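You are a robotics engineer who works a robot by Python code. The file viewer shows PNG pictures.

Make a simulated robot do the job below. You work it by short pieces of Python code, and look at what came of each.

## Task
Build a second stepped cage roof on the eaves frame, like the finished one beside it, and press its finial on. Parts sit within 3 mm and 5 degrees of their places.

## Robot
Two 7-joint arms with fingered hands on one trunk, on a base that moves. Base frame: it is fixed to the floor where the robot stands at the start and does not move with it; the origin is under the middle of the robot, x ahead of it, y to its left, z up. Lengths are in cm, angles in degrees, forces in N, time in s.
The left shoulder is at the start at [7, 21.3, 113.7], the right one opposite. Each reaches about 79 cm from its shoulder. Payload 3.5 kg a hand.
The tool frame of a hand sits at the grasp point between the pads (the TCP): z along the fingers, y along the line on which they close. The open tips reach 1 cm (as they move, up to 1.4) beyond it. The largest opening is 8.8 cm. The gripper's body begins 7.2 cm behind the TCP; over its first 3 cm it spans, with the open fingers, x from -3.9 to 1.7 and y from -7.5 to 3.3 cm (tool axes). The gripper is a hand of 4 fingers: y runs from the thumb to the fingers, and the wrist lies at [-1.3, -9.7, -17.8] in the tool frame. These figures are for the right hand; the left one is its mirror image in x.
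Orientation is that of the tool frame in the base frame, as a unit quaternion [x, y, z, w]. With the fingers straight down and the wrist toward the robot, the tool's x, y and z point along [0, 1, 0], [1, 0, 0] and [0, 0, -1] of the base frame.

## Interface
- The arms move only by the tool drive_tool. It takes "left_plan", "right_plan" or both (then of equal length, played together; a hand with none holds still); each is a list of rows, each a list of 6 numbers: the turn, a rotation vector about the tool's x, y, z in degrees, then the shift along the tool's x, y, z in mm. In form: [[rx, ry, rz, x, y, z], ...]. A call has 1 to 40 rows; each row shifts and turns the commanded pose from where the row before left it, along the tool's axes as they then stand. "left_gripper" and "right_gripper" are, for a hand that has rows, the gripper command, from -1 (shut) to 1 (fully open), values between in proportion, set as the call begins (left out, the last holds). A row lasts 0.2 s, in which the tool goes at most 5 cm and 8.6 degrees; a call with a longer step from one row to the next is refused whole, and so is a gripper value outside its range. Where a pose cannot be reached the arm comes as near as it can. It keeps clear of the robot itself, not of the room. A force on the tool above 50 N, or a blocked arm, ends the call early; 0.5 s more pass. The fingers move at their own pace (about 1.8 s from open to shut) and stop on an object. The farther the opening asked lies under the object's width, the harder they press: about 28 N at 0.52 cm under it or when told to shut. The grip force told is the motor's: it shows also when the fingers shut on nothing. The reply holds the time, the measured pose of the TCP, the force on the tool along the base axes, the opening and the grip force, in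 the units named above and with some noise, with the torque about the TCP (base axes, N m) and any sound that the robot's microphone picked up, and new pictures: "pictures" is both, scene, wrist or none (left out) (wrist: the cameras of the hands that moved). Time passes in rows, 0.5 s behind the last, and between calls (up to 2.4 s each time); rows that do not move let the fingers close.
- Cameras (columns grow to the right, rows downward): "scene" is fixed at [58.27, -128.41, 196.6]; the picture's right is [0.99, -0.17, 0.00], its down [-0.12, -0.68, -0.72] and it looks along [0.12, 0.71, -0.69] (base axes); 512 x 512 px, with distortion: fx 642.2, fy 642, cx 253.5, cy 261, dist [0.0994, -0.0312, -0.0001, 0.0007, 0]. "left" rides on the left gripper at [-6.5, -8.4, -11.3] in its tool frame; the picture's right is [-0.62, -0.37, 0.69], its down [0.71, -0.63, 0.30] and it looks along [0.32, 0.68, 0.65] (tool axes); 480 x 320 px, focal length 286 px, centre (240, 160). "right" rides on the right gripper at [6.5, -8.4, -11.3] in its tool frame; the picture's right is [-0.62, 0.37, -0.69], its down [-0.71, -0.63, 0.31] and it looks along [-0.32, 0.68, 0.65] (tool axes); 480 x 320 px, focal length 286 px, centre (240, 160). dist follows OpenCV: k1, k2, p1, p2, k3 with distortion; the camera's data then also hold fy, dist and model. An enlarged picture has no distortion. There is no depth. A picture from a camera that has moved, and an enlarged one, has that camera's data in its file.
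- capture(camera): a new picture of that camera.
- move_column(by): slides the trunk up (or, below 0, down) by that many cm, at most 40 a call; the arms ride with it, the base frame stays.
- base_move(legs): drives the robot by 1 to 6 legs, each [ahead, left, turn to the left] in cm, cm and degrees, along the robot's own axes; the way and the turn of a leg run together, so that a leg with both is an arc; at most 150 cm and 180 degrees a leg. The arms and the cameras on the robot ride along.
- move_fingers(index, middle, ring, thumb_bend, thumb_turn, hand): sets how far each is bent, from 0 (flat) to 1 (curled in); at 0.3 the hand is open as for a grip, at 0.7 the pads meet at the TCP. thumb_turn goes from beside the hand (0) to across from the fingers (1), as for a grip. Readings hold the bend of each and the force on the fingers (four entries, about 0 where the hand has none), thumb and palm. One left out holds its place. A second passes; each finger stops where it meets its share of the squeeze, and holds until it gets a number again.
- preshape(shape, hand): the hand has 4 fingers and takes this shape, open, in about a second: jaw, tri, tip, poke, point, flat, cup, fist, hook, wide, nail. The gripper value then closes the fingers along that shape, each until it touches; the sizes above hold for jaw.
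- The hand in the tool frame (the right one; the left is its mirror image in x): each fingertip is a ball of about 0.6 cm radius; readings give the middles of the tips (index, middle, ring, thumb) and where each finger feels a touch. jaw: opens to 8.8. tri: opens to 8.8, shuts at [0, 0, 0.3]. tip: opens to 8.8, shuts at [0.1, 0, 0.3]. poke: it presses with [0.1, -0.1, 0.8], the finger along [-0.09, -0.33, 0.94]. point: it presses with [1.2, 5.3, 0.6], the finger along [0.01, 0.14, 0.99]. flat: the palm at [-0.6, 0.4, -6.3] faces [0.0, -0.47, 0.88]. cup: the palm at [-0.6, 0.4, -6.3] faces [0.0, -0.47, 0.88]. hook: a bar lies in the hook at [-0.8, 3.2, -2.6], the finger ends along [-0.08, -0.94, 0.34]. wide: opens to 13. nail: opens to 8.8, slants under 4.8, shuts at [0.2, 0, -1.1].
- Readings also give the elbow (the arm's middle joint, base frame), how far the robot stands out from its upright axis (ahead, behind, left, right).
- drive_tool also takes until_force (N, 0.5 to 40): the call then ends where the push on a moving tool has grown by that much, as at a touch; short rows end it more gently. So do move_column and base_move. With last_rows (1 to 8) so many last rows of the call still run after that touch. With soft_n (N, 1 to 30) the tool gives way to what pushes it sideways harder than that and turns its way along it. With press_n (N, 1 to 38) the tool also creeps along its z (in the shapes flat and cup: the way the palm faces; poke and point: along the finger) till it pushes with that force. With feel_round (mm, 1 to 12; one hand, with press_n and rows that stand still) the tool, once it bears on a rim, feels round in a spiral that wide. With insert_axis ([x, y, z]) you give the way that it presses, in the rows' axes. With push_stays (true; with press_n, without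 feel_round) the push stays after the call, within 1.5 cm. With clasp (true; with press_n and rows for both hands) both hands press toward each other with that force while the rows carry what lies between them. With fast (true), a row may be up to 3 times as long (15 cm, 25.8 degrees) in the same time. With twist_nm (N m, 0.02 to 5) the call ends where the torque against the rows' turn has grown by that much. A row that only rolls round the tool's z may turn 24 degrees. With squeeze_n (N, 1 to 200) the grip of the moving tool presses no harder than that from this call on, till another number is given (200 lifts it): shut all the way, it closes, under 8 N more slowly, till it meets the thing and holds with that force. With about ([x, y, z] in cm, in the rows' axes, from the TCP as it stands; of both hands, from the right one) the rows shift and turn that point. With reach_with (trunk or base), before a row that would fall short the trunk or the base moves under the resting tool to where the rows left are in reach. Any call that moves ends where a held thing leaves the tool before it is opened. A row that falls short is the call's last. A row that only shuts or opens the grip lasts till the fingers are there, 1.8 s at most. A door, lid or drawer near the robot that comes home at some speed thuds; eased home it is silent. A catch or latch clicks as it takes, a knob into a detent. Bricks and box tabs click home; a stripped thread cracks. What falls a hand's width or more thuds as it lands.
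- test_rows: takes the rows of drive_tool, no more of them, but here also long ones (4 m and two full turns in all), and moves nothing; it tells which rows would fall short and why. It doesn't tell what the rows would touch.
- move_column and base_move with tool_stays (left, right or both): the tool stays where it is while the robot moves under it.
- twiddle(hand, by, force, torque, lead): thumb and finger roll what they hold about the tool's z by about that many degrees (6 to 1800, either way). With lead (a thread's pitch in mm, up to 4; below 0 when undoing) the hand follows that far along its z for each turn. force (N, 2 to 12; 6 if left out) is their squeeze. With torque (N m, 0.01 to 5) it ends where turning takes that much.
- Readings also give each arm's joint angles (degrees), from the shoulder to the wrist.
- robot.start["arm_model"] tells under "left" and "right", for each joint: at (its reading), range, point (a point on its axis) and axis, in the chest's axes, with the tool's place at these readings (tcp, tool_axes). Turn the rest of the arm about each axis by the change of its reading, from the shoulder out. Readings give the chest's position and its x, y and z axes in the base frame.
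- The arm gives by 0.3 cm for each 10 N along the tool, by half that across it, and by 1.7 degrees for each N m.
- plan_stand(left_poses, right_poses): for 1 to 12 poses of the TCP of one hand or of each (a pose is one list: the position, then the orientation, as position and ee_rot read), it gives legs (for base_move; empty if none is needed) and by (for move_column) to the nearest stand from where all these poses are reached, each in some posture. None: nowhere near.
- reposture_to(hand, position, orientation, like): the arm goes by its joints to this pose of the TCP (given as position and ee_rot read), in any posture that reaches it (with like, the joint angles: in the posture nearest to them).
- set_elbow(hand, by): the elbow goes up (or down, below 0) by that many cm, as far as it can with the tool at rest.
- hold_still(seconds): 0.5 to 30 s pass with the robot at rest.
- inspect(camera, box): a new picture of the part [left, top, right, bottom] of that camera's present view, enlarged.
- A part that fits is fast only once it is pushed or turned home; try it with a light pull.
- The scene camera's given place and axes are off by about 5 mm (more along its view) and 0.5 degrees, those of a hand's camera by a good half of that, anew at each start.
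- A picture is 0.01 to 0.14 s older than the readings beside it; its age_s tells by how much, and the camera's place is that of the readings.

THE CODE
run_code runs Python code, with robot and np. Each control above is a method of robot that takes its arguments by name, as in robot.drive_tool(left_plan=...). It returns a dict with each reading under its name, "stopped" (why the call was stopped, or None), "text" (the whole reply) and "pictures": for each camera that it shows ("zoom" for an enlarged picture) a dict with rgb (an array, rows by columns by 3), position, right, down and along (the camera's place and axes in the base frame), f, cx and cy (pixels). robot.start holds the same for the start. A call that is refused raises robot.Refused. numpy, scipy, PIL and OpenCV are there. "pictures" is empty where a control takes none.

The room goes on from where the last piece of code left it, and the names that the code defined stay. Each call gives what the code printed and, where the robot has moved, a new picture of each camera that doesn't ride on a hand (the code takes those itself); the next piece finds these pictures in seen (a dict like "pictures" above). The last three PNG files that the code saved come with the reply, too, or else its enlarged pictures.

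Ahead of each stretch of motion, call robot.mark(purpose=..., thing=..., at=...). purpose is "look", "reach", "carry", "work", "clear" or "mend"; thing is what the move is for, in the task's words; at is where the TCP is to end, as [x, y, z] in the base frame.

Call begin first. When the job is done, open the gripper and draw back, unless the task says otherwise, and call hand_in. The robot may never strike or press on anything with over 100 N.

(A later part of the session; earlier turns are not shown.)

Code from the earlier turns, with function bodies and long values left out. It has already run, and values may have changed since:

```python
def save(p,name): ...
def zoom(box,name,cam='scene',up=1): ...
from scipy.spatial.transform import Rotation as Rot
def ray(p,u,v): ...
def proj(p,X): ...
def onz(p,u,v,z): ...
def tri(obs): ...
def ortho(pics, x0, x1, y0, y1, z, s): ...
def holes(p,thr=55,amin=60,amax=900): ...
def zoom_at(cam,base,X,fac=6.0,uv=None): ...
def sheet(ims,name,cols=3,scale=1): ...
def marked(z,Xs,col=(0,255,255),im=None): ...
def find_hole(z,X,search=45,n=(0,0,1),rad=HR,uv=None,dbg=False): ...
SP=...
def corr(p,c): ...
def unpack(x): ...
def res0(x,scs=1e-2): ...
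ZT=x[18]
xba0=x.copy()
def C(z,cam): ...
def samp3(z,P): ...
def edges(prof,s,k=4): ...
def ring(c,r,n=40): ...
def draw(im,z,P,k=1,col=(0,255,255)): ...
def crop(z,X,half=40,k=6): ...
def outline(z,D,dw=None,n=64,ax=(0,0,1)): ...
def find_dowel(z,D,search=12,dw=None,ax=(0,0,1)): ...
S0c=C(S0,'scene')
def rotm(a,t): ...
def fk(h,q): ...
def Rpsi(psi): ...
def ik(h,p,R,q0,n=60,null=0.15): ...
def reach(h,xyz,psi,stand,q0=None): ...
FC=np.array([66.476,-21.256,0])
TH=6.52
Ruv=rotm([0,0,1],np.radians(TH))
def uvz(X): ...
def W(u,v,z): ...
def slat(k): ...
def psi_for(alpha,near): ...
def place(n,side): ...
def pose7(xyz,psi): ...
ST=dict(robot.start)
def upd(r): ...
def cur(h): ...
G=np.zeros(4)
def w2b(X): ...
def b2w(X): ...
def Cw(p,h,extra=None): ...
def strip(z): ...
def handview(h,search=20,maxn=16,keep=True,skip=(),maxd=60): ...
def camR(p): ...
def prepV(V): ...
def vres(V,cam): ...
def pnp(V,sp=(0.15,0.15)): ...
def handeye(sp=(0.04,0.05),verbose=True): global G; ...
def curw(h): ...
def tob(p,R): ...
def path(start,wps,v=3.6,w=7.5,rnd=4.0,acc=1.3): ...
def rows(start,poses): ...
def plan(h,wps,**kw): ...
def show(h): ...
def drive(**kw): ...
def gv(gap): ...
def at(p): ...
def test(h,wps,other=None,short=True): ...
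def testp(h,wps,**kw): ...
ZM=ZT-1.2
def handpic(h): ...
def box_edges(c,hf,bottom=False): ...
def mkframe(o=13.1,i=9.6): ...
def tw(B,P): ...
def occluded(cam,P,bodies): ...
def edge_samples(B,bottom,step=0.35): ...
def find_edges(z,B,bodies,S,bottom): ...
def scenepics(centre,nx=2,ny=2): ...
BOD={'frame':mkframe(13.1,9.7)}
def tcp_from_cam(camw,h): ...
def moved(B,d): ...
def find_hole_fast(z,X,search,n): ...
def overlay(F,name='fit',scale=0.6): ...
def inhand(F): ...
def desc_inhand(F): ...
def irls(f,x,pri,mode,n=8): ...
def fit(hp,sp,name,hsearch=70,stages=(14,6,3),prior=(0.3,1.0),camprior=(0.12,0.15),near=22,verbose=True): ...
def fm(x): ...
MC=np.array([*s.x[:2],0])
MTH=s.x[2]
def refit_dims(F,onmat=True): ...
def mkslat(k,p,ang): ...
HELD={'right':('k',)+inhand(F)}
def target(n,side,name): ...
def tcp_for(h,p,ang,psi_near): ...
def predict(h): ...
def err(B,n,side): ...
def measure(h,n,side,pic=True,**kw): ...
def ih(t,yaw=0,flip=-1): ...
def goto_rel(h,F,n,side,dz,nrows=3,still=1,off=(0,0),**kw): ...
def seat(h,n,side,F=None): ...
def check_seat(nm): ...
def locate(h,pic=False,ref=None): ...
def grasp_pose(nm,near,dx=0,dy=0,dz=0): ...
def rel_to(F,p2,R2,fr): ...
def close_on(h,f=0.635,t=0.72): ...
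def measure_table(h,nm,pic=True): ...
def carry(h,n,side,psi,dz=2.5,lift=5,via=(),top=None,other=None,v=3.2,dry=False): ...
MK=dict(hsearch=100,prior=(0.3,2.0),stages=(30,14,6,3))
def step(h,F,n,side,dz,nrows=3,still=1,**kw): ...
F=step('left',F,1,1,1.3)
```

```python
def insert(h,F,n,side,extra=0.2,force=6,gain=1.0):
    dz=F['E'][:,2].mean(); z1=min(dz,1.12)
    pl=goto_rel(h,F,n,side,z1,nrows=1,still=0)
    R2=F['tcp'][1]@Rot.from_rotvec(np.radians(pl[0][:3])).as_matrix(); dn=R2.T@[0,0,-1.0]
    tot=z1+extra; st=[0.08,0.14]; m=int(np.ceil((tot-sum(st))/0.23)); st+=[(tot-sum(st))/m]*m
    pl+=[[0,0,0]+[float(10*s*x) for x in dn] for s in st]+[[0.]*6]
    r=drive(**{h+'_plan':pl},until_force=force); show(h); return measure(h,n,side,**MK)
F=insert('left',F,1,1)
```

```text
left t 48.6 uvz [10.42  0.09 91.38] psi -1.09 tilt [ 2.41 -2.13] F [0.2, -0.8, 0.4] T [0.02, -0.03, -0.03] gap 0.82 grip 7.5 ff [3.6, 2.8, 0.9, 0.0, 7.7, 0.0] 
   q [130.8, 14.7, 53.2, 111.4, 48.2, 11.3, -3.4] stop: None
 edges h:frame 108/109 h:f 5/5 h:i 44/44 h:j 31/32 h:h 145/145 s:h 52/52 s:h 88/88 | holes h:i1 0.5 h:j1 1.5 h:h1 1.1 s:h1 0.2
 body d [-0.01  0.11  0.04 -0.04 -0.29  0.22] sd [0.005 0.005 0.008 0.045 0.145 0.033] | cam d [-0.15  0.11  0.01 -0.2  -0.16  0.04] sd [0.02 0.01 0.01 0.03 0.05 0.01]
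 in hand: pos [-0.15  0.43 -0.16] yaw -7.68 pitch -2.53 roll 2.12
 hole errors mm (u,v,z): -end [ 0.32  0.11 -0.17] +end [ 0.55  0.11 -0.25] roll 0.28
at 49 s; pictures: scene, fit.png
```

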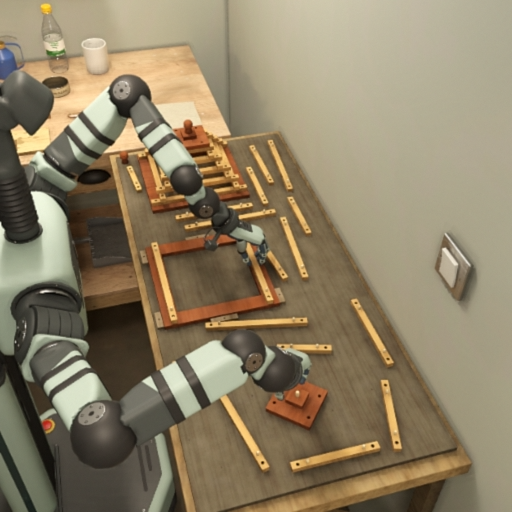

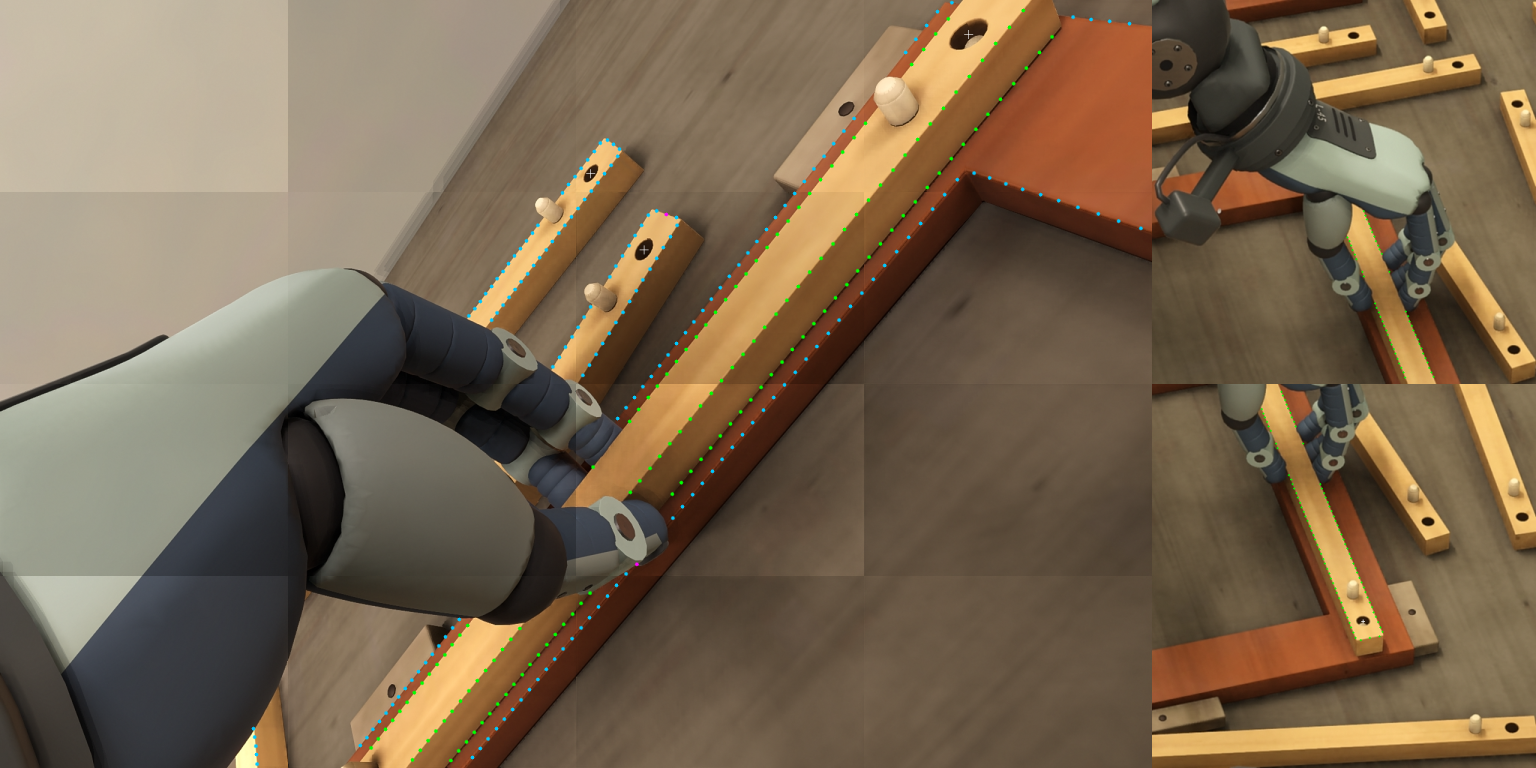

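```python
seat('left',1,1); HELD.pop('left')
RM=rotm([0,0,1],np.radians(MTH)); bx=[((s*11.4,0,-.6),(1.7,13.1,.6)) for s in(-1,1)]+[((0,s*11.4,-.6),(13.1,1.7,.6)) for s in(-1,1)]
for n in range(1,10):
    L=(23.4-1.8*(n-1))/2; off=L-0.9
    for s in(-1,1): bx.append(((0,s*off,n*1.21-.6),(L+1.2,.7,.6)) if n%2 else ((s*off,0,n*1.21-.6),(.7,L+1.2,.6)))
bx+=[((0,0,10*1.21-.6),(4.7,4.7,.6)),((0,0,12.1+.6),(1.8,1.8,.6)),((0,0,13.3+2),(1.25,1.25,2))]
MODEL=dict(name='model',p=MC+[0,0,ZT],R=RM,boxes=bx)
WALL=dict(name='wall',p=W(36.3+10,0,100),R=Ruv,boxes=[((0,0,0),(10,200,100))])
FIN0=onz(S0c,124.5,161.5,ZM); print('finial about',FIN0,uvz(FIN0))
EXTRA={'model':MODEL,'wall':WALL,'finial':dict(name='finial',p=FIN0,R=np.eye(3),boxes=[((0,0,2),(1.25,1.25,2))]),
 'cap':dict(name='cap',p=np.array([*xba0[-4:-2],ZT]),R=rotm([0,0,1],xba0[-2]),boxes=[((0,0,-.6),(4.7,4.7,.6)),((0,0,.6),(1.8,1.8,.6)),((0,0,1.7),(.4,.4,.5))]),
 'cleats':dict(name='cleats',p=FC+[0,0,ZM],R=Ruv,boxes=[((0,s*13.95,.4),(3,.85,.4)) for s in(-1,1)]+[((s*13.95,t*10.2,.4),(.85,2.4,.4)) for s in(-1,1) for t in(-1,1)])}
def hand_spheres(h,gap=3.2):
    g=gap/2+0.6; S=[]
    for x,dz in((.5,0),(-.9,0),(-2.3,-.25)):
        S+=[('tip',x,g,.3+dz,.7),('dip',x*1.1,g*.8+1.45,-1.0+dz,.85),('pip',x*1.15,g*.5+3.0,-2.8+dz,.95),('pp',x*1.15,g*.25+2.7,-4.8,.95),('mcp',x*1.15,2.2,-6.8,1.2)]
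    S+=[('thumb',0,-g,.2,.7),('tip2',0,-g*.8-1.15,-1.0,.85),('t3',0,-g*.5-2.3,-2.4,.9),('t4',0,-g*.35-3.1,-3.9,1.15),('t5',-.3,-4.3,-6.3,1.6),('palm',-1.1,-1,-8.6,2.7),('palm2',-1.1,-4,-10.3,3.0),('flange',-1.3,-6.1,-13,4.0),('wrist',-1.3,-9.7,-17.8,4.3),('cam',7.0,-9.3,-12.2,2.1),('bracket',4,-8,-13,1)]
    A=np.array([s[1:] for s in S],float)
    if h=='left': A[:,0]*=-1
    return [s[0] for s in S],A
def boxdist(P,B):
    o=(P-B['p'])@B['R']; best=np.full(len(P),1e9)
    for c,hf in B['boxes']:
        q=np.abs(o-c)-hf; best=np.minimum(best,np.linalg.norm(np.maximum(q,0),axis=1)+np.minimum(q.max(1),0))
    return best
def chest():
    return b2w(np.array(ST['chest position'])),rotm([0,0,1],-np.radians(G[3]))@np.array(ST['chest axes']).T
def arm_spheres(h,q):
    cp,cR=chest(); t,Rr,P,A=fk(h,q); P=P@cR.T+cp
    pts_=[P[3]+a*(P[4]-P[3]) for a in np.linspace(0,1,7)]+[P[1]+a*(P[3]-P[1]) for a in np.linspace(.3,.9,5)]
    return np.c_[np.array(pts_),[5]+[4.3]*6+[5.2]*5]
def clearance(h,poses,skip=(),gap=3.2,held=True,show_n=4):
    nm,A=hand_spheres(h,gap); q=np.array(ST[h+'_joint angles'],float); cp,cR=chest(); res={}
    o='left' if h=='right' else 'right'; po,Ro=curw(o); _,Ao=hand_spheres(o); OS=np.vstack([np.c_[Ao[:,:3]@Ro.T+po,Ao[:,3]],arm_spheres(o,np.array(ST[o+'_joint angles'],float))])
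    hn=HELD[h][0] if h in HELD else None
    for i,(p,R) in enumerate(poses):
        q,e,mg,_=ik(h,cR.T@(p-cp),cR.T@R,q,n=22,null=0.05); AS=arm_spheres(h,q)
        S=np.vstack([np.c_[A[:,:3]@R.T+p,A[:,3]],AS]); lab=nm+['arm']*len(AS)
        if hn in SP and held:
            _,t,Rr=HELD[h]; L=SP[hn]/2+0.6; xs=np.linspace(-L,L,int(L*2)+1)
            S=np.vstack([S,np.c_[(np.c_[xs,0*xs,0*xs-.6]@Rr.T+t)@R.T+p,0*xs+.75]]); lab=lab+['load']*len(xs)
        for B in list(BOD.values())+list(EXTRA.values()):
            if B['name'] in skip or B['name']==hn: continue
            d=boxdist(S[:,:3],B)-S[:,3]
            for j in np.argsort(d)[:6]:
                key=(B['name'],lab[j] if lab[j] in('arm','load','cam','wrist') else 'hand')
                if key not in res or d[j]<res[key][0]: res[key]=(round(float(d[j]),1),lab[j],i)
        d=np.linalg.norm(S[:,None,:3]-OS[None,:,:3],axis=2)-S[:,None,3]-OS[None,:,3]
        if ('other','') not in res or d.min()<res[('other','')][0]: res[('other','')]=(round(float(d.min()),1),lab[int(d.min(1).argmin())],i)
    out=sorted(res.items(),key=lambda kv:kv[1][0])[:show_n]; print(' clear:','; '.join('%s %s'%(k[0],v) for k,v in out),'of',len(poses)); return res
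p,R=curw('left'); gp,gR=grasp_pose('c',0)
wps=[(p+[0,0,6],R),(W(27,14,98),Rpsi(3)),(gp+[0,0,6],gR),(gp+[0,0,2.6],gR)]
print(testp('left',wps+[(gp-[0,0,.3],gR)])); _=clearance('left',path((p+[0,0,1],R),wps+[(gp-[0,0,.2],gR)]),skip=('h','c'),show_n=8)
for nm,near in(('f',-80),('e',-80),('j',0),('d',0),('b',0),('a',0),('i',0)):
    print(nm,end=''); gq=grasp_pose(nm,near,dz=-.2); _=clearance('left',[(gq[0]+[0,0,12],gq[1]),gq],skip=(nm,),show_n=6)
```

```text
finial about [47.86278768 29.01941764 89.18212408] [-12.78405214  52.0637811   89.18212408]
(19, 'every row is in reach')
 clear: model (0.7, 'arm', 18); b (0.8, 'tip2', 18); frame (1.8, 'tip', 0); wall (1.8, 'pip', 18); j (2.5, 'tip', 0); d (4.5, 't3', 18); g (5.5, 'tip', 7); i (5.6, 'thumb', 7) of 19
f clear: e (0.2, 'tip2', 1); h (0.8, 'pip', 1); frame (1.1, 'dip', 1); cleats (2.0, 'dip', 1); model (4.6, 'cam', 1); model (4.7, 't3', 1) of 2
e clear: f (0.1, 'dip', 1); model (0.6, 'cam', 1); model (0.7, 'tip2', 1); model (1.9, 'wrist', 1); cleats (4.5, 'pip', 1); h (4.8, 'pip', 1) of 2
j clear: frame (-0.2, 'thumb', 1); h (0.4, 't3', 1); i (1.4, 'dip', 1); cleats (4.7, 'tip', 1); g (7.7, 'pip', 1); m (12.9, 'cam', 1) of 2
d clear: b (-0.3, 'dip', 1); model (-0.1, 'tip2', 1); c (3.4, 'pip', 1); e (6.4, 'tip2', 1); g (6.9, 'dip', 1); f (10.1, 'dip', 1) of 2
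b clear: d (0.3, 'tip2', 1); c (0.6, 'dip', 1); model (1.1, 'arm', 1); model (3.0, 'cam', 1); model (3.3, 't3', 1); wall (7.0, 'pip', 1) of 2
a clear: model (-0.5, 'tip', 1); finial (5.8, 'dip', 1); e (18.4, 'pip', 1); f (23.0, 'pip', 1); frame (23.1, 'cam', 1); k (23.2, 'cam', 1) of 2
i clear: g (1.2, 'dip', 1); j (2.4, 't3', 1); cleats (4.8, 'tip2', 1); frame (5.1, 't3', 1); h (6.0, 't4', 1); wall (9.0, 'pip', 0) of 2
at 49 s; pictures: scene
```

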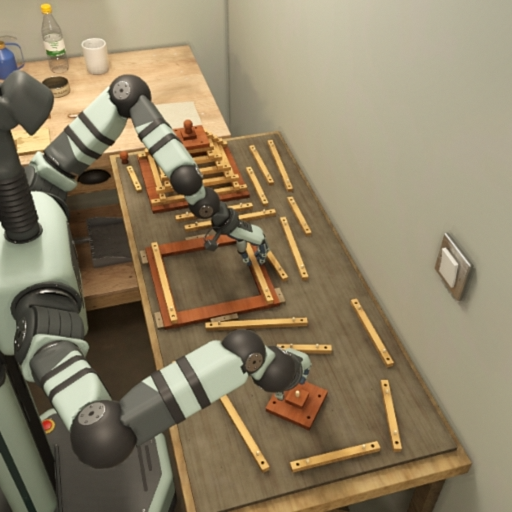

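```python
p,R=curw('left')
robot.mark(purpose='clear',thing='second slat of layer 1',at=at(p+[0,0,9]))
r=drive(left_plan=[[0.]*6]*2+rows((p,R),[(p+[0,0,.4],R),(p+[0,0,1.2],R)]),left_gripper=gv(2.5)); show('left')
upd(robot.move_column(by=8)); show('left'); print(ST['chest position'])
check_seat('h')
p,R=curw('left'); gp,gR=grasp_pose('c',0,dy=-0.15)
wps=[(gp+[0,0,8],gR),(gp+[0,0,2.6],gR)]
print(testp('left',wps+[(gp-[0,0,.3],gR)])); _=clearance('left',path((p,R),wps+[(gp-[0,0,.2],gR)]),skip=('c',),gap=2.5,show_n=8)
```

```text
left t 50.9 uvz [10.38  0.15 92.44] psi -1.09 tilt [ 2.41 -2.13] F [-0.3, 0.1, 0.2] T [-0.04, -0.02, 0.0] gap 2.64 grip 0.0 ff [0.1, 0.1, 0.0, 0.0, 0.0, 0.0] 
   q [131.9, 15.4, 54.6, 111.5, 49.7, 9.6, -3.6] stop: None
left t 52.4 uvz [ 10.34   0.   100.38] psi -1.10 tilt [ 2.17 -2.21] F [-1.0, 1.4, 0.0] T [0.01, -0.02, 0.03] gap 2.52 grip 0.1 ff [0.0, 0.1, 0.1, 0.0, 0.0, 0.0] 
   q [132.2, 15.2, 54.4, 111.5, 49.4, 9.5, -3.4] stop: None
[26.1, -30.1, 115.74]
 seat h [array([-0.29,  0.  ]), None]
(17, 'every row is in reach')
 clear: b (0.9, 'tip2', 16); model (1.1, 'arm', 16); wall (2.1, 'pip', 16); d (4.5, 't3', 16); model (6.4, 'cam', 16); h (6.6, 'thumb', 3); f (7.2, 'thumb', 6); j (7.8, 'tip', 2) of 17
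at 52 s; pictures: scene, 604_zoom.png, 605_zoom.png
```

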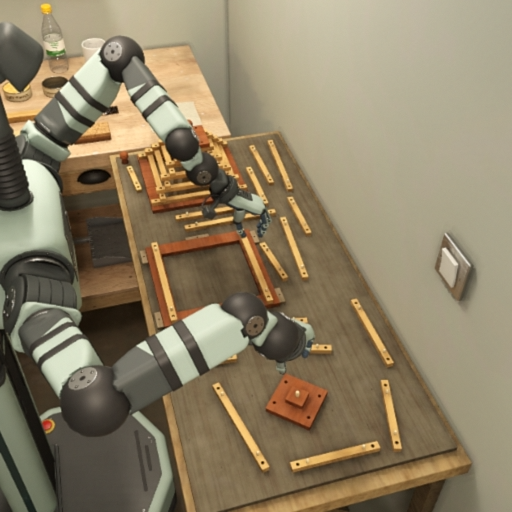

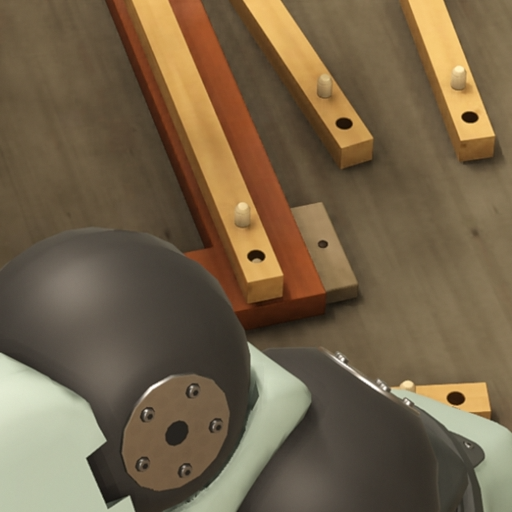

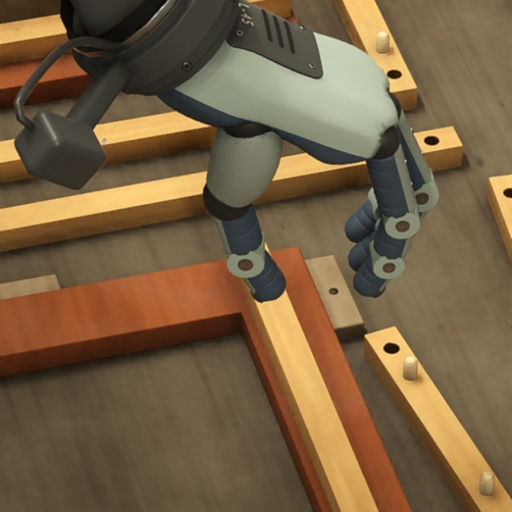

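```python
robot.mark(purpose='reach',thing='first slat of layer 2',at=at(gp))
wps=[(gp+[0,0,10],gR),(gp+[0,0,5],gR)]
rp=[(W(0,-42,96),Rpsi(60))]
print(testp('right',rp))
r=drive(left_plan=plan('left',wps)+[[0.]*6],right_plan=plan('right',rp)); show('left'); show('right')
print(ST['left_elbow'],uvz(b2w(ST['left_elbow']))); print(uvz(arm_spheres('left',np.array(ST['left_joint angles']))[:7,:3]).round(1))
_=clearance('left',[curw('left'),(gp+[0,0,2],gR),(gp-[0,0,.2],gR)],skip=('c',),gap=2.5,show_n=6)
zoom([130,80,300,250],'z1',up=2)
```

```text
(6, 'every row is in reach')
left t 56.7 uvz [29.08 38.32 95.76] psi 3.07 tilt [0.24 0.25] F [0.4, 0.5, -0.1] T [0.02, 0.0, -0.01] gap 2.52 grip 0.1 ff [0.1, 0.0, 0.0, 0.0, 0.1, 0.1] 
   q [102.8, 29.3, 30.3, 29.4, 19.0, -38.0, -52.9] stop: None
right t 56.7 uvz [  0.07 -41.96  96.19] psi 59.78 tilt [-0.06 -0.22] F [0.1, 0.1, -0.1] T [0.03, 0.0, 0.04] gap 3.1 grip 0.0 ff [0.1, 0.0, 0.0, 0.0, 0.1, 0.0] 
   q [150.2, 88.2, 38.7, 106.1, 66.0, -23.9, -118.2] stop: None
[54.8, 7.98, 118.93] [ -8.20030612  30.25514453 118.82134688]
[[ -8.1  30.5 119. ]
 [ -4.5  31.5 118.6]
 [ -1.   32.6 118.1]
 [  2.5  33.7 117.7]
 [  6.1  34.8 117.3]
 [  9.6  35.9 116.8]
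 [ 13.1  37.  116.4]]
 clear: b (0.9, 'tip2', 2); model (1.3, 'arm', 2); wall (2.1, 'pip', 2); d (4.5, 't3', 2); model (6.4, 'cam', 2); e (12.9, 'cam', 2) of 3
at 57 s; pictures: scene, z1.png
```

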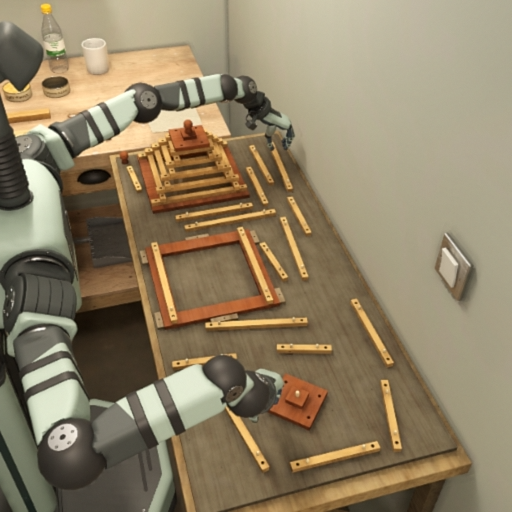

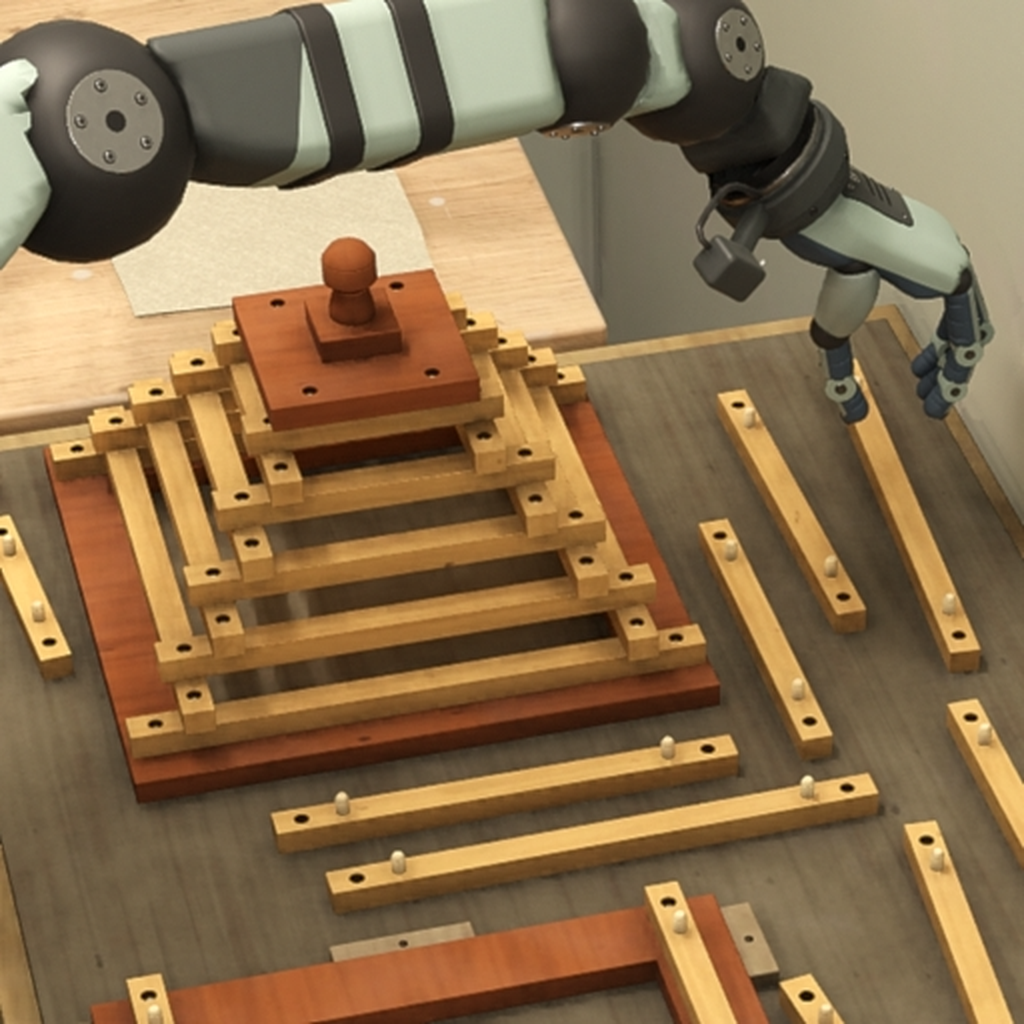

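```python
ZG={'left':-0.2,'right':0.0}; YG={'left':-0.15,'right':0.15}
def descend(h,nm,near,F,dx=0,thing=None,dy=None,dz=None):
    gp,gR=grasp_pose(nm,near,dx=dx,dy=YG[h] if dy is None else dy,dz=ZG[h] if dz is None else dz); d=F['tcp'][0][2]-gp[2]
    n=max(3,int(np.ceil(d/1.1))+1); fr=np.sin(np.arange(1,n+1)/n*np.pi/2)
    r=drive(**{h+'_plan':rel_to(F,gp,gR,fr)},squeeze_n=8); show(h); return gp
def thumb_close(h,t=0.8):
    r=upd(robot.move_fingers(thumb_bend=t,hand=h)); show(h); print('  ',ST[h+'_fingertips'],ST[h+'_bend'],ST.get(h+'_touch')); return r
F=locate('left')
descend('left','c',0,F)
F=locate('left',pic=True); print(uvz(gp))
```

```text
edges h:c 120/121 h:b 56/56 h:d 3/3 | holes h:c0 0.2 h:c1 0.3 h:b1 0.3
 body d [0. 0. 0. 0. 0. 0.] sd [0.3 0.3 0.3 1.  1.  1. ] | cam d [-0.03 -0.06  0.    0.02  0.   -0.06] sd [0.03 0.02 0.01 0.06 0.09 0.03]
 tcp by vision [29.09 38.35 95.69] psi 3.16 tilt [0.29 0.25]
left t 58.5 uvz [29.23 37.94 90.12] psi 2.43 tilt [-0.08 -0.24] F [0.0, 0.2, -0.5] T [-0.02, -0.01, 0.02] gap 2.52 grip 0.0 ff [0.0, 0.1, 0.0, 0.0, 0.0, 0.0] 
   q [91.9, 27.0, 33.6, 19.9, 14.8, -39.1, -52.6] stop: None
 edges h:c 99/99 h:b 52/52 h:d 3/3 | holes h:c1 0.5 h:b1 0.7
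 body d [0. 0. 0. 0. 0. 0.] sd [0.3 0.3 0.3 1.  1.  1. ] | cam d [ 0.04 -0.    0.12  0.08 -0.2  -0.  ] sd [0.02 0.02 0.   0.06 0.06 0.03]
 tcp by vision [29.26 37.99 90.12] psi 2.50 tilt [-0.16 -0.22]
[29.16746336 38.08199948 90.38212408]
at 58 s; pictures: scene, fit.png
```

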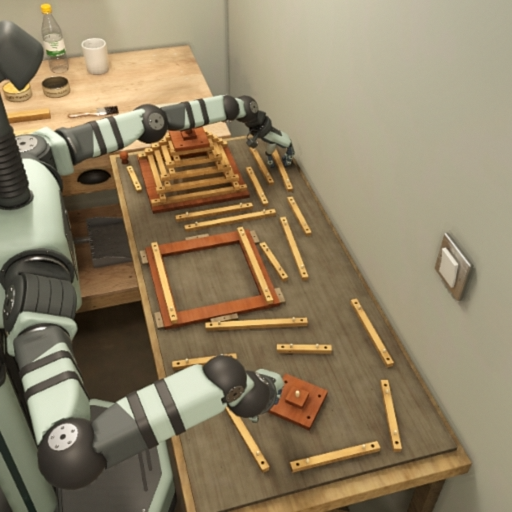

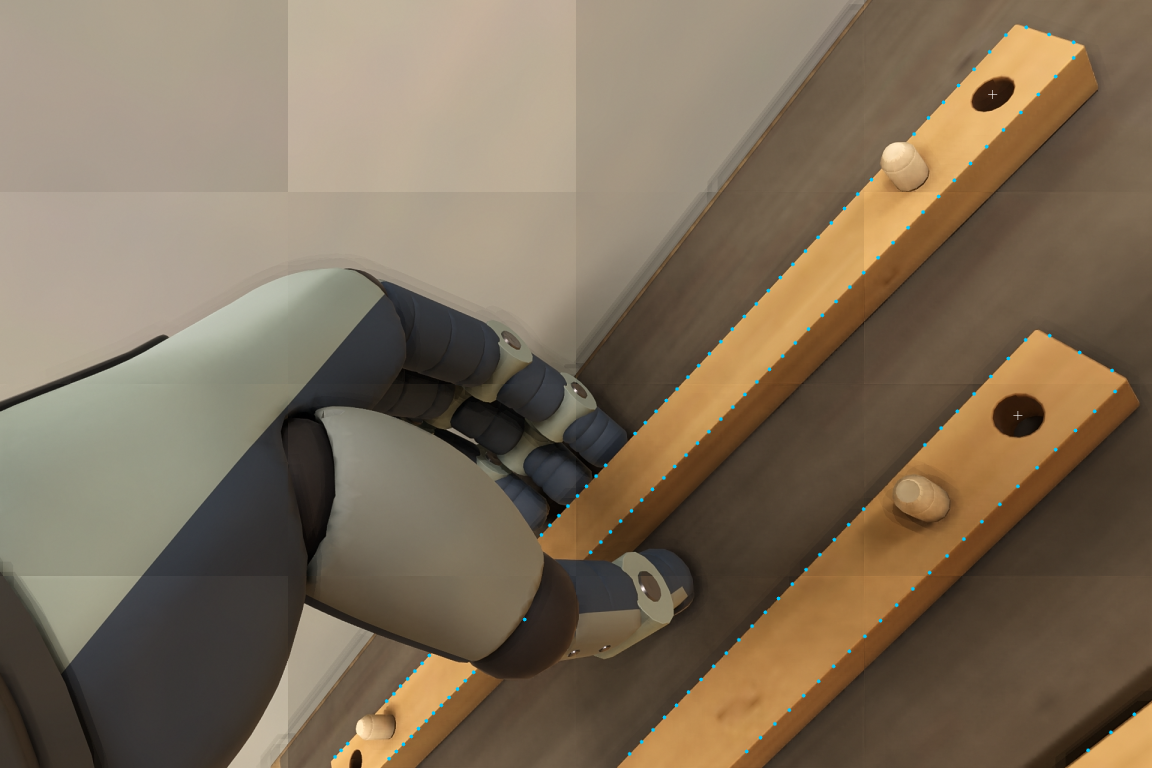

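```python
thumb_close('left')
F=measure_table('left','c')
```

```text
left t 59.7 uvz [29.22 37.94 90.16] psi 2.43 tilt [ 0.09 -0.24] F [0.7, 0.2, 0.7] T [0.01, -0.01, -0.06] gap 0.81 grip 5.6 ff [2.5, 1.7, 1.3, 0.0, 5.6, 0.0] 
   q [92.0, 27.0, 33.6, 19.9, 14.8, -39.1, -52.6] stop: None
   [[-0.41, 2.06, 0.44], [0.97, 2.17, 0.44], [2.32, 2.01, -0.02], [-0.2, -0.18, -0.17]] [0.56, 0.56, 0.57, 0.78, 1.0] [[-0.53, 1.7, 0.28], [0.88, 1.56, 0.3], [2.12, 1.66, -0.11], [-0.15, 0.36, 0.0]]
 edges h:b 54/54 h:d 2/3 h:c 54/69 s:c 18/39 s:c 18/37 | holes h:b1 0.5
 body d [ 0.39  0.17 -0.84 -4.72  5.02 -1.03] sd [0.019 0.014 0.035 0.18  0.402 0.131] | cam d [ 0.08  0.05  0.07 -0.05  0.19  0.08] sd [0.03 0.03 0.01 0.11 0.13 0.07]
 in hand: pos [0.21 0.46 0.68] yaw 0.56 pitch 4.42 roll 5.48
at 60 s; pictures: scene, fit.png
```

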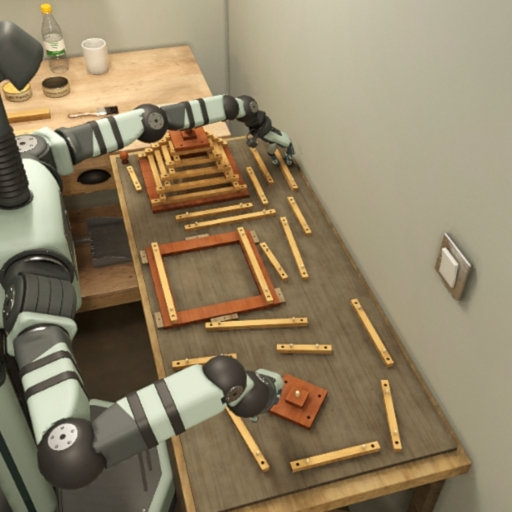

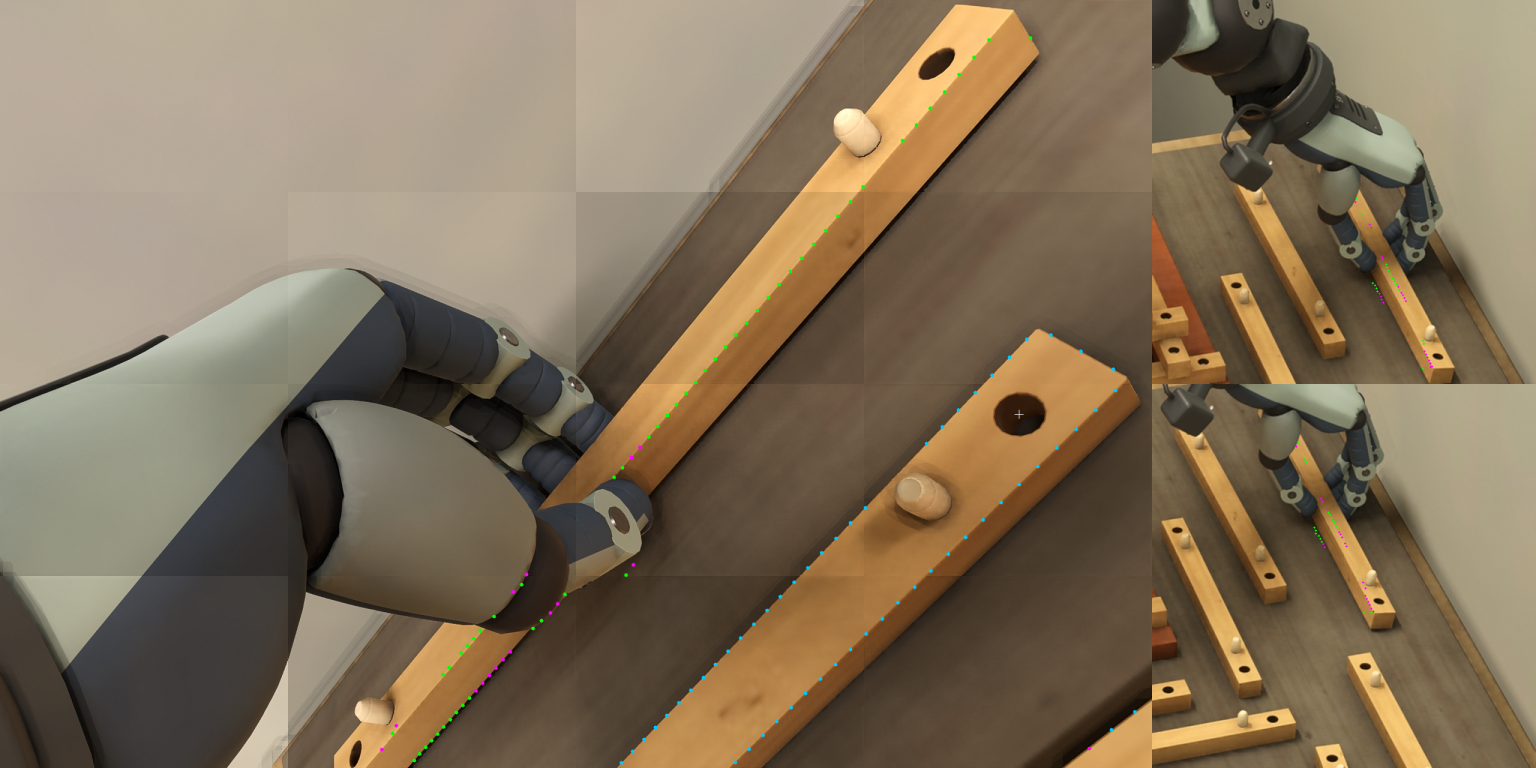

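```python
robot.mark(purpose='mend',thing='first slat of layer 2',at=at(curw('left')[0]))
close_on('left',0.65,0.70)
p,R=F['tcp']; t,Rr=ih([0,0.3,-0.2],-3,flip=-1); BOD['c']=dict(BOD['c'],p=p+R@t,R=R@Rr)
F=measure_table('left','c')
```

```text
left t 60.6 uvz [29.19 38.07 90.28] psi 2.43 tilt [ 0.08 -0.08] F [0.9, -0.3, 1.7] T [0.0, -0.06, -0.01] gap 2.01 grip 1.4 ff [0.0, 2.1, 0.1, 0.0, 0.0, 0.1] 
   q [92.0, 27.0, 33.6, 19.9, 14.8, -39.0, -52.6] stop: None
   [[-0.58, 1.85, 0.36], [1.0, 1.91, 0.47], [2.38, 1.91, 0.09], [0.18, -1.56, 0.45]] [0.57, 0.57, 0.58, 0.67, 1.0] [None, [0.57, 1.76, 1.25], None, None]
 edges h:b 53/53 h:d 3/3 h:c 152/152 s:c 93/97 s:c 94/97 | holes h:b1 0.6 h:c1 0.9 s:c1 0.3 s:c1 0.1
 body d [ 0.18 -0.01 -0.09 -0.13 -0.56 -0.01] sd [0.012 0.007 0.024 0.14  0.162 0.069] | cam d [-0.02 -0.05 -0.04  0.11 -0.27 -0.03] sd [0.03 0.02 0.01 0.09 0.12 0.05]
 in hand: pos [-0.    0.45 -0.08] yaw -3.01 pitch 0.01 roll -0.94
at 61 s; pictures: scene, fit.png
```

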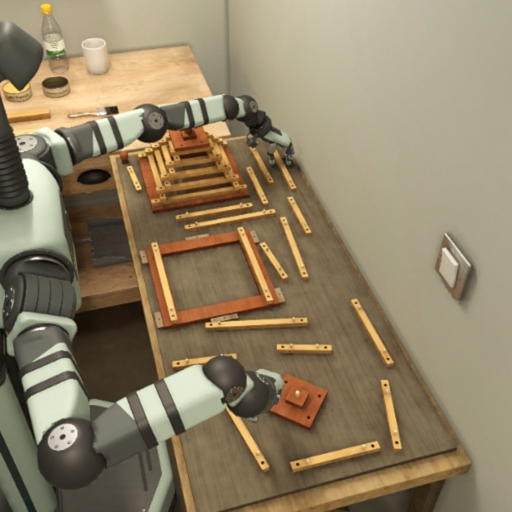

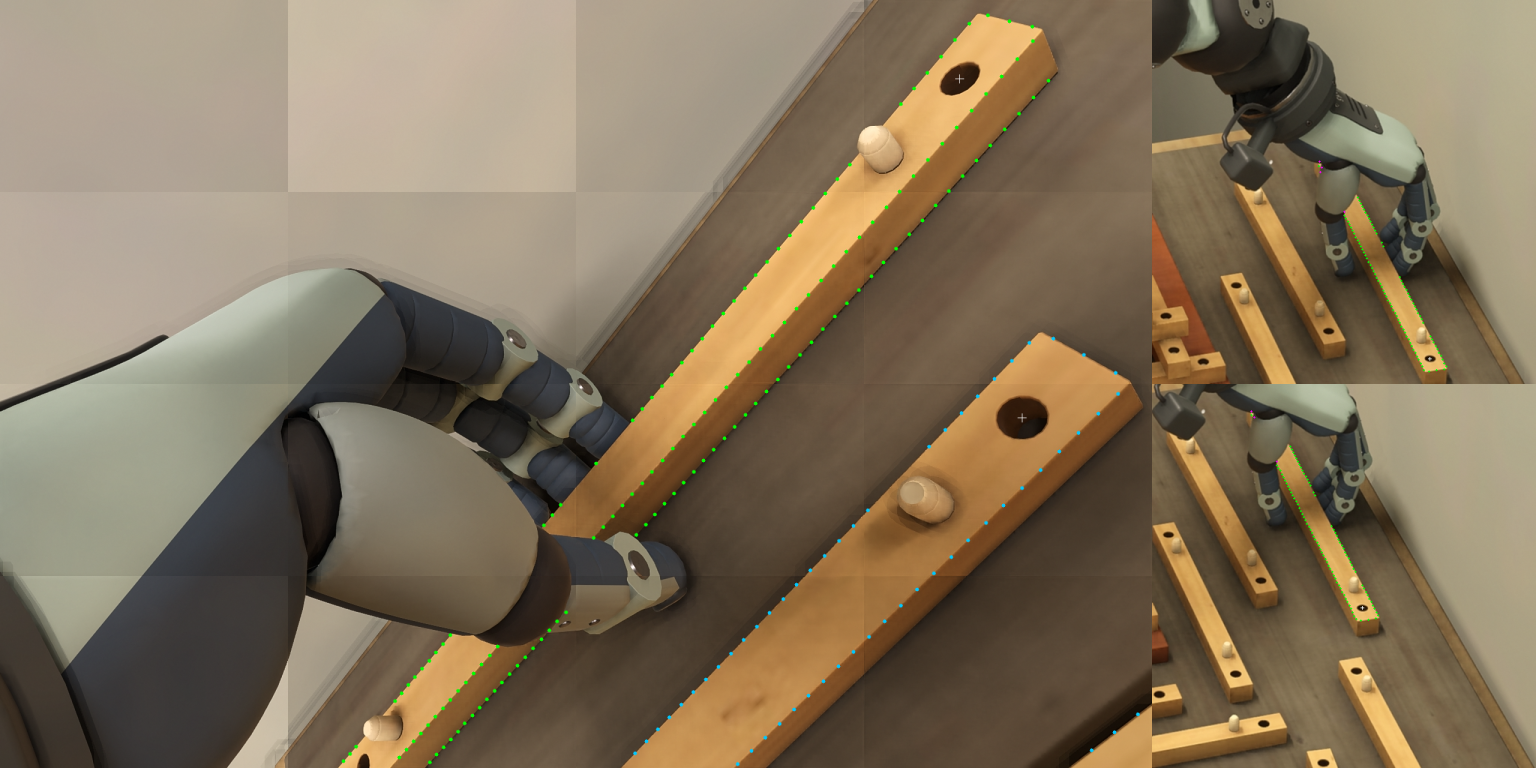

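```python
robot.mark(purpose='reach',thing='first slat of layer 2',at=at(curw('left')[0]))
r=drive(left_plan=[[0,0,0,0,2.0,-1.0]]+[[0.]*6]*5,left_gripper=gv(0.75),squeeze_n=8); show('left'); print('  ',ST['left_fingertips'],ST['left_bend'],ST.get('left_touch'))
F=measure_table('left','c')
```

```text
left t 61.9 uvz [29.38 38.05 90.16] psi 2.43 tilt [ 0.   -0.16] F [0.4, -0.3, 0.3] T [-0.01, 0.02, 0.01] gap 0.87 grip 7.6 ff [4.6, 1.7, 1.5, 0.0, 7.7, 0.1] 
   q [89.8, 25.4, 31.9, 14.9, 12.6, -42.1, -50.0] stop: None
   [[-0.49, 1.43, 0.34], [0.87, 1.1, 0.3], [2.29, 1.01, -0.03], [0.04, -0.88, 0.31]] [0.62, 0.64, 0.67, 0.68, 1.0] [[-0.65, 0.95, 0.31], [0.79, 0.8, 0.37], [2.28, 0.47, 0.09], [-0.02, -0.49, 0.33]]
 edges h:b 52/52 h:d 1/1 h:c 142/145 s:c 87/90 s:c 87/89 | holes h:b1 0.6 h:c1 0.8 s:c0 0.1 s:c1 0.1 s:c0 0.1 s:c1 0.1
 body d [-0.17 -0.06  0.11  0.18 -0.73  6.82] sd [0.003 0.007 0.006 0.035 0.164 0.02 ] | cam d [-0.14  0.    0.05  0.21 -0.15  0.01] sd [0.02 0.02 0.01 0.08 0.09 0.03]
 in hand: pos [-0.09  0.08 -0.21] yaw -9.74 pitch 0.02 roll -1.78
at 62 s; pictures: scene, fit.png
```

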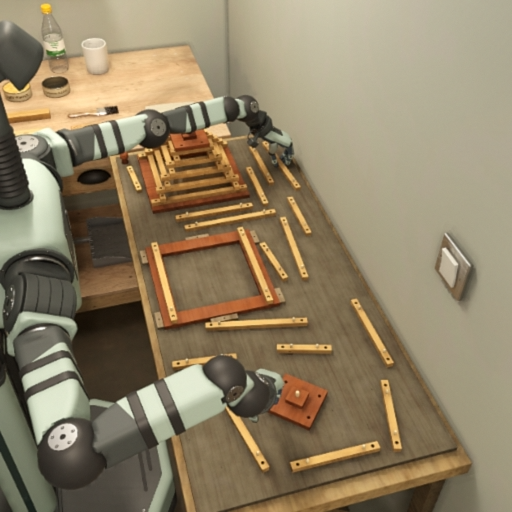

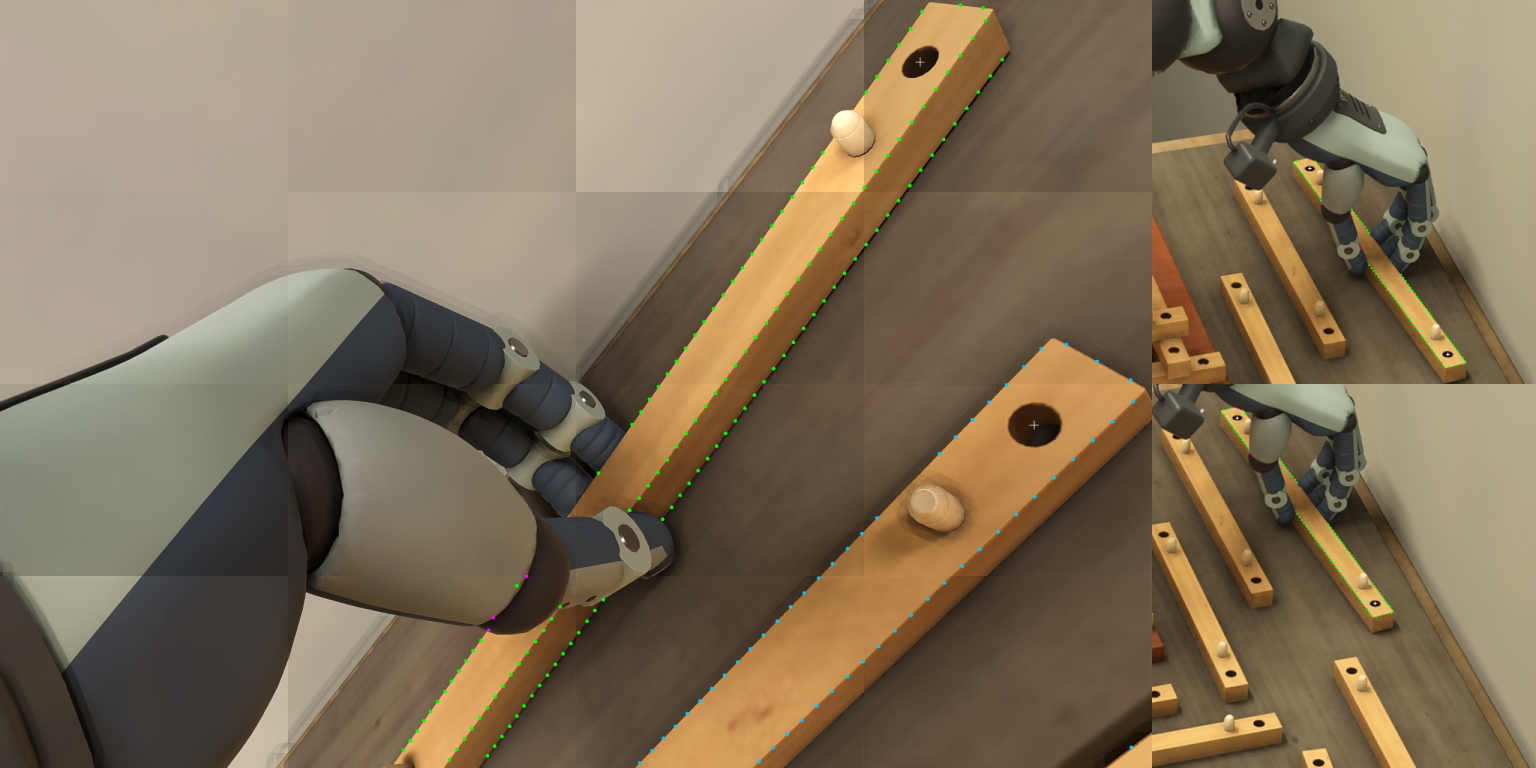

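```python
def carry(h,n,side,psi,dz=2.5,lift=5,via=(),top=None,v=3.4,dry=False,minc=0.8,thing=None,other=None):
    nm=HELD[h][0]; tp,ta=target(n,side,nm); hp_,hR=tcp_for(h,tp+[0,0,dz],ta,psi); p0,R0_=curw(h)
    zt_=hp_[2]+2.5 if top is None else top
    wps=[(p0+[0,0,lift],R0_)]+list(via)+[(np.array([hp_[0],hp_[1],zt_]),hR),(hp_,hR)]
    t=testp(h,wps+[(hp_-[0,0,dz+0.2],hR)],v=v); print(t)
    ps=path((p0,R0_),wps,v=v); res=clearance(h,ps[1:],gap=1.2)
    bad=[(k,x) for k,x in res.items() if x[0]<minc and x[2]>0]
    if dry or 'every row' not in t[1] or bad: print('not run',bad); return None
    robot.mark(purpose='carry',thing=thing or 'slat of layer %d'%n,at=at(hp_-[0,0,dz]))
    kw={h+'_plan':rows((p0,R0_),ps)+[[0.]*6]}
    if other: kw.update(other)
    r=drive(**kw); show(h); print('  ',ST[h+'_fingertips'],ST[h+'_bend']); return r
if carry('left',2,-1,-85,lift=7,via=[(W(25,16,98),Rpsi(-8)),(W(11,0,98),Rpsi(-55))]): F=measure('left',2,-1,**MK)
```

```text
(24, 'every row is in reach')
 clear: h (1.4, 'load', 22); k (1.4, 'load', 22); wall (2.2, 'pip', 0); frame (2.9, 'load', 22) of 23
left t 67.9 uvz [ 0.19 -9.84 95.05] psi -93.17 tilt [-0.06  2.07] F [0.0, -0.6, -0.4] T [-0.02, -0.02, 0.01] gap 1.04 grip 8.1 ff [4.3, 0.9, 2.8, 0.0, 8.0, 0.0] 
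   q [125.5, 7.8, 44.2, 102.5, 4.9, -26.5, -80.7] stop: None
   [[-0.49, 1.43, 0.34], [0.93, 1.29, 0.31], [2.29, 0.91, 0.03], [0.13, -0.97, 0.26]] [0.63, 0.64, 0.67, 0.67, 1.0]
 edges h:frame 73/74 h:k 24/24 h:h 1/1 h:m 49/49 h:p 113/113 h:o 76/76 h:c 140/141 s:c 52/52 s:c 62/62 | holes h:m0 1.9 h:m1 1.9 h:p0 0.1 h:o0 0.6 h:o1 0.7 h:c1 0.5 s:c0 0.1 s:c1 0.1
 body d [-0.15 -0.1  -0.04  1.07 -0.49 -0.97] sd [0.003 0.003 0.003 0.135 0.022 0.014] | cam d [ 0.17 -0.1  -0.04 -0.07  0.06 -0.04] sd [0.02 0.01 0.01 0.01 0.03 0.01]
 in hand: pos [-0.08  0.12 -0.2 ] yaw -8.82 pitch -0.75 roll -0.63
 hole errors mm (u,v,z): -end [-0.62  0.96 22.71] +end [-0.66 -2.36 25.58] roll -1.27
at 68 s; pictures: scene, fit.png
```

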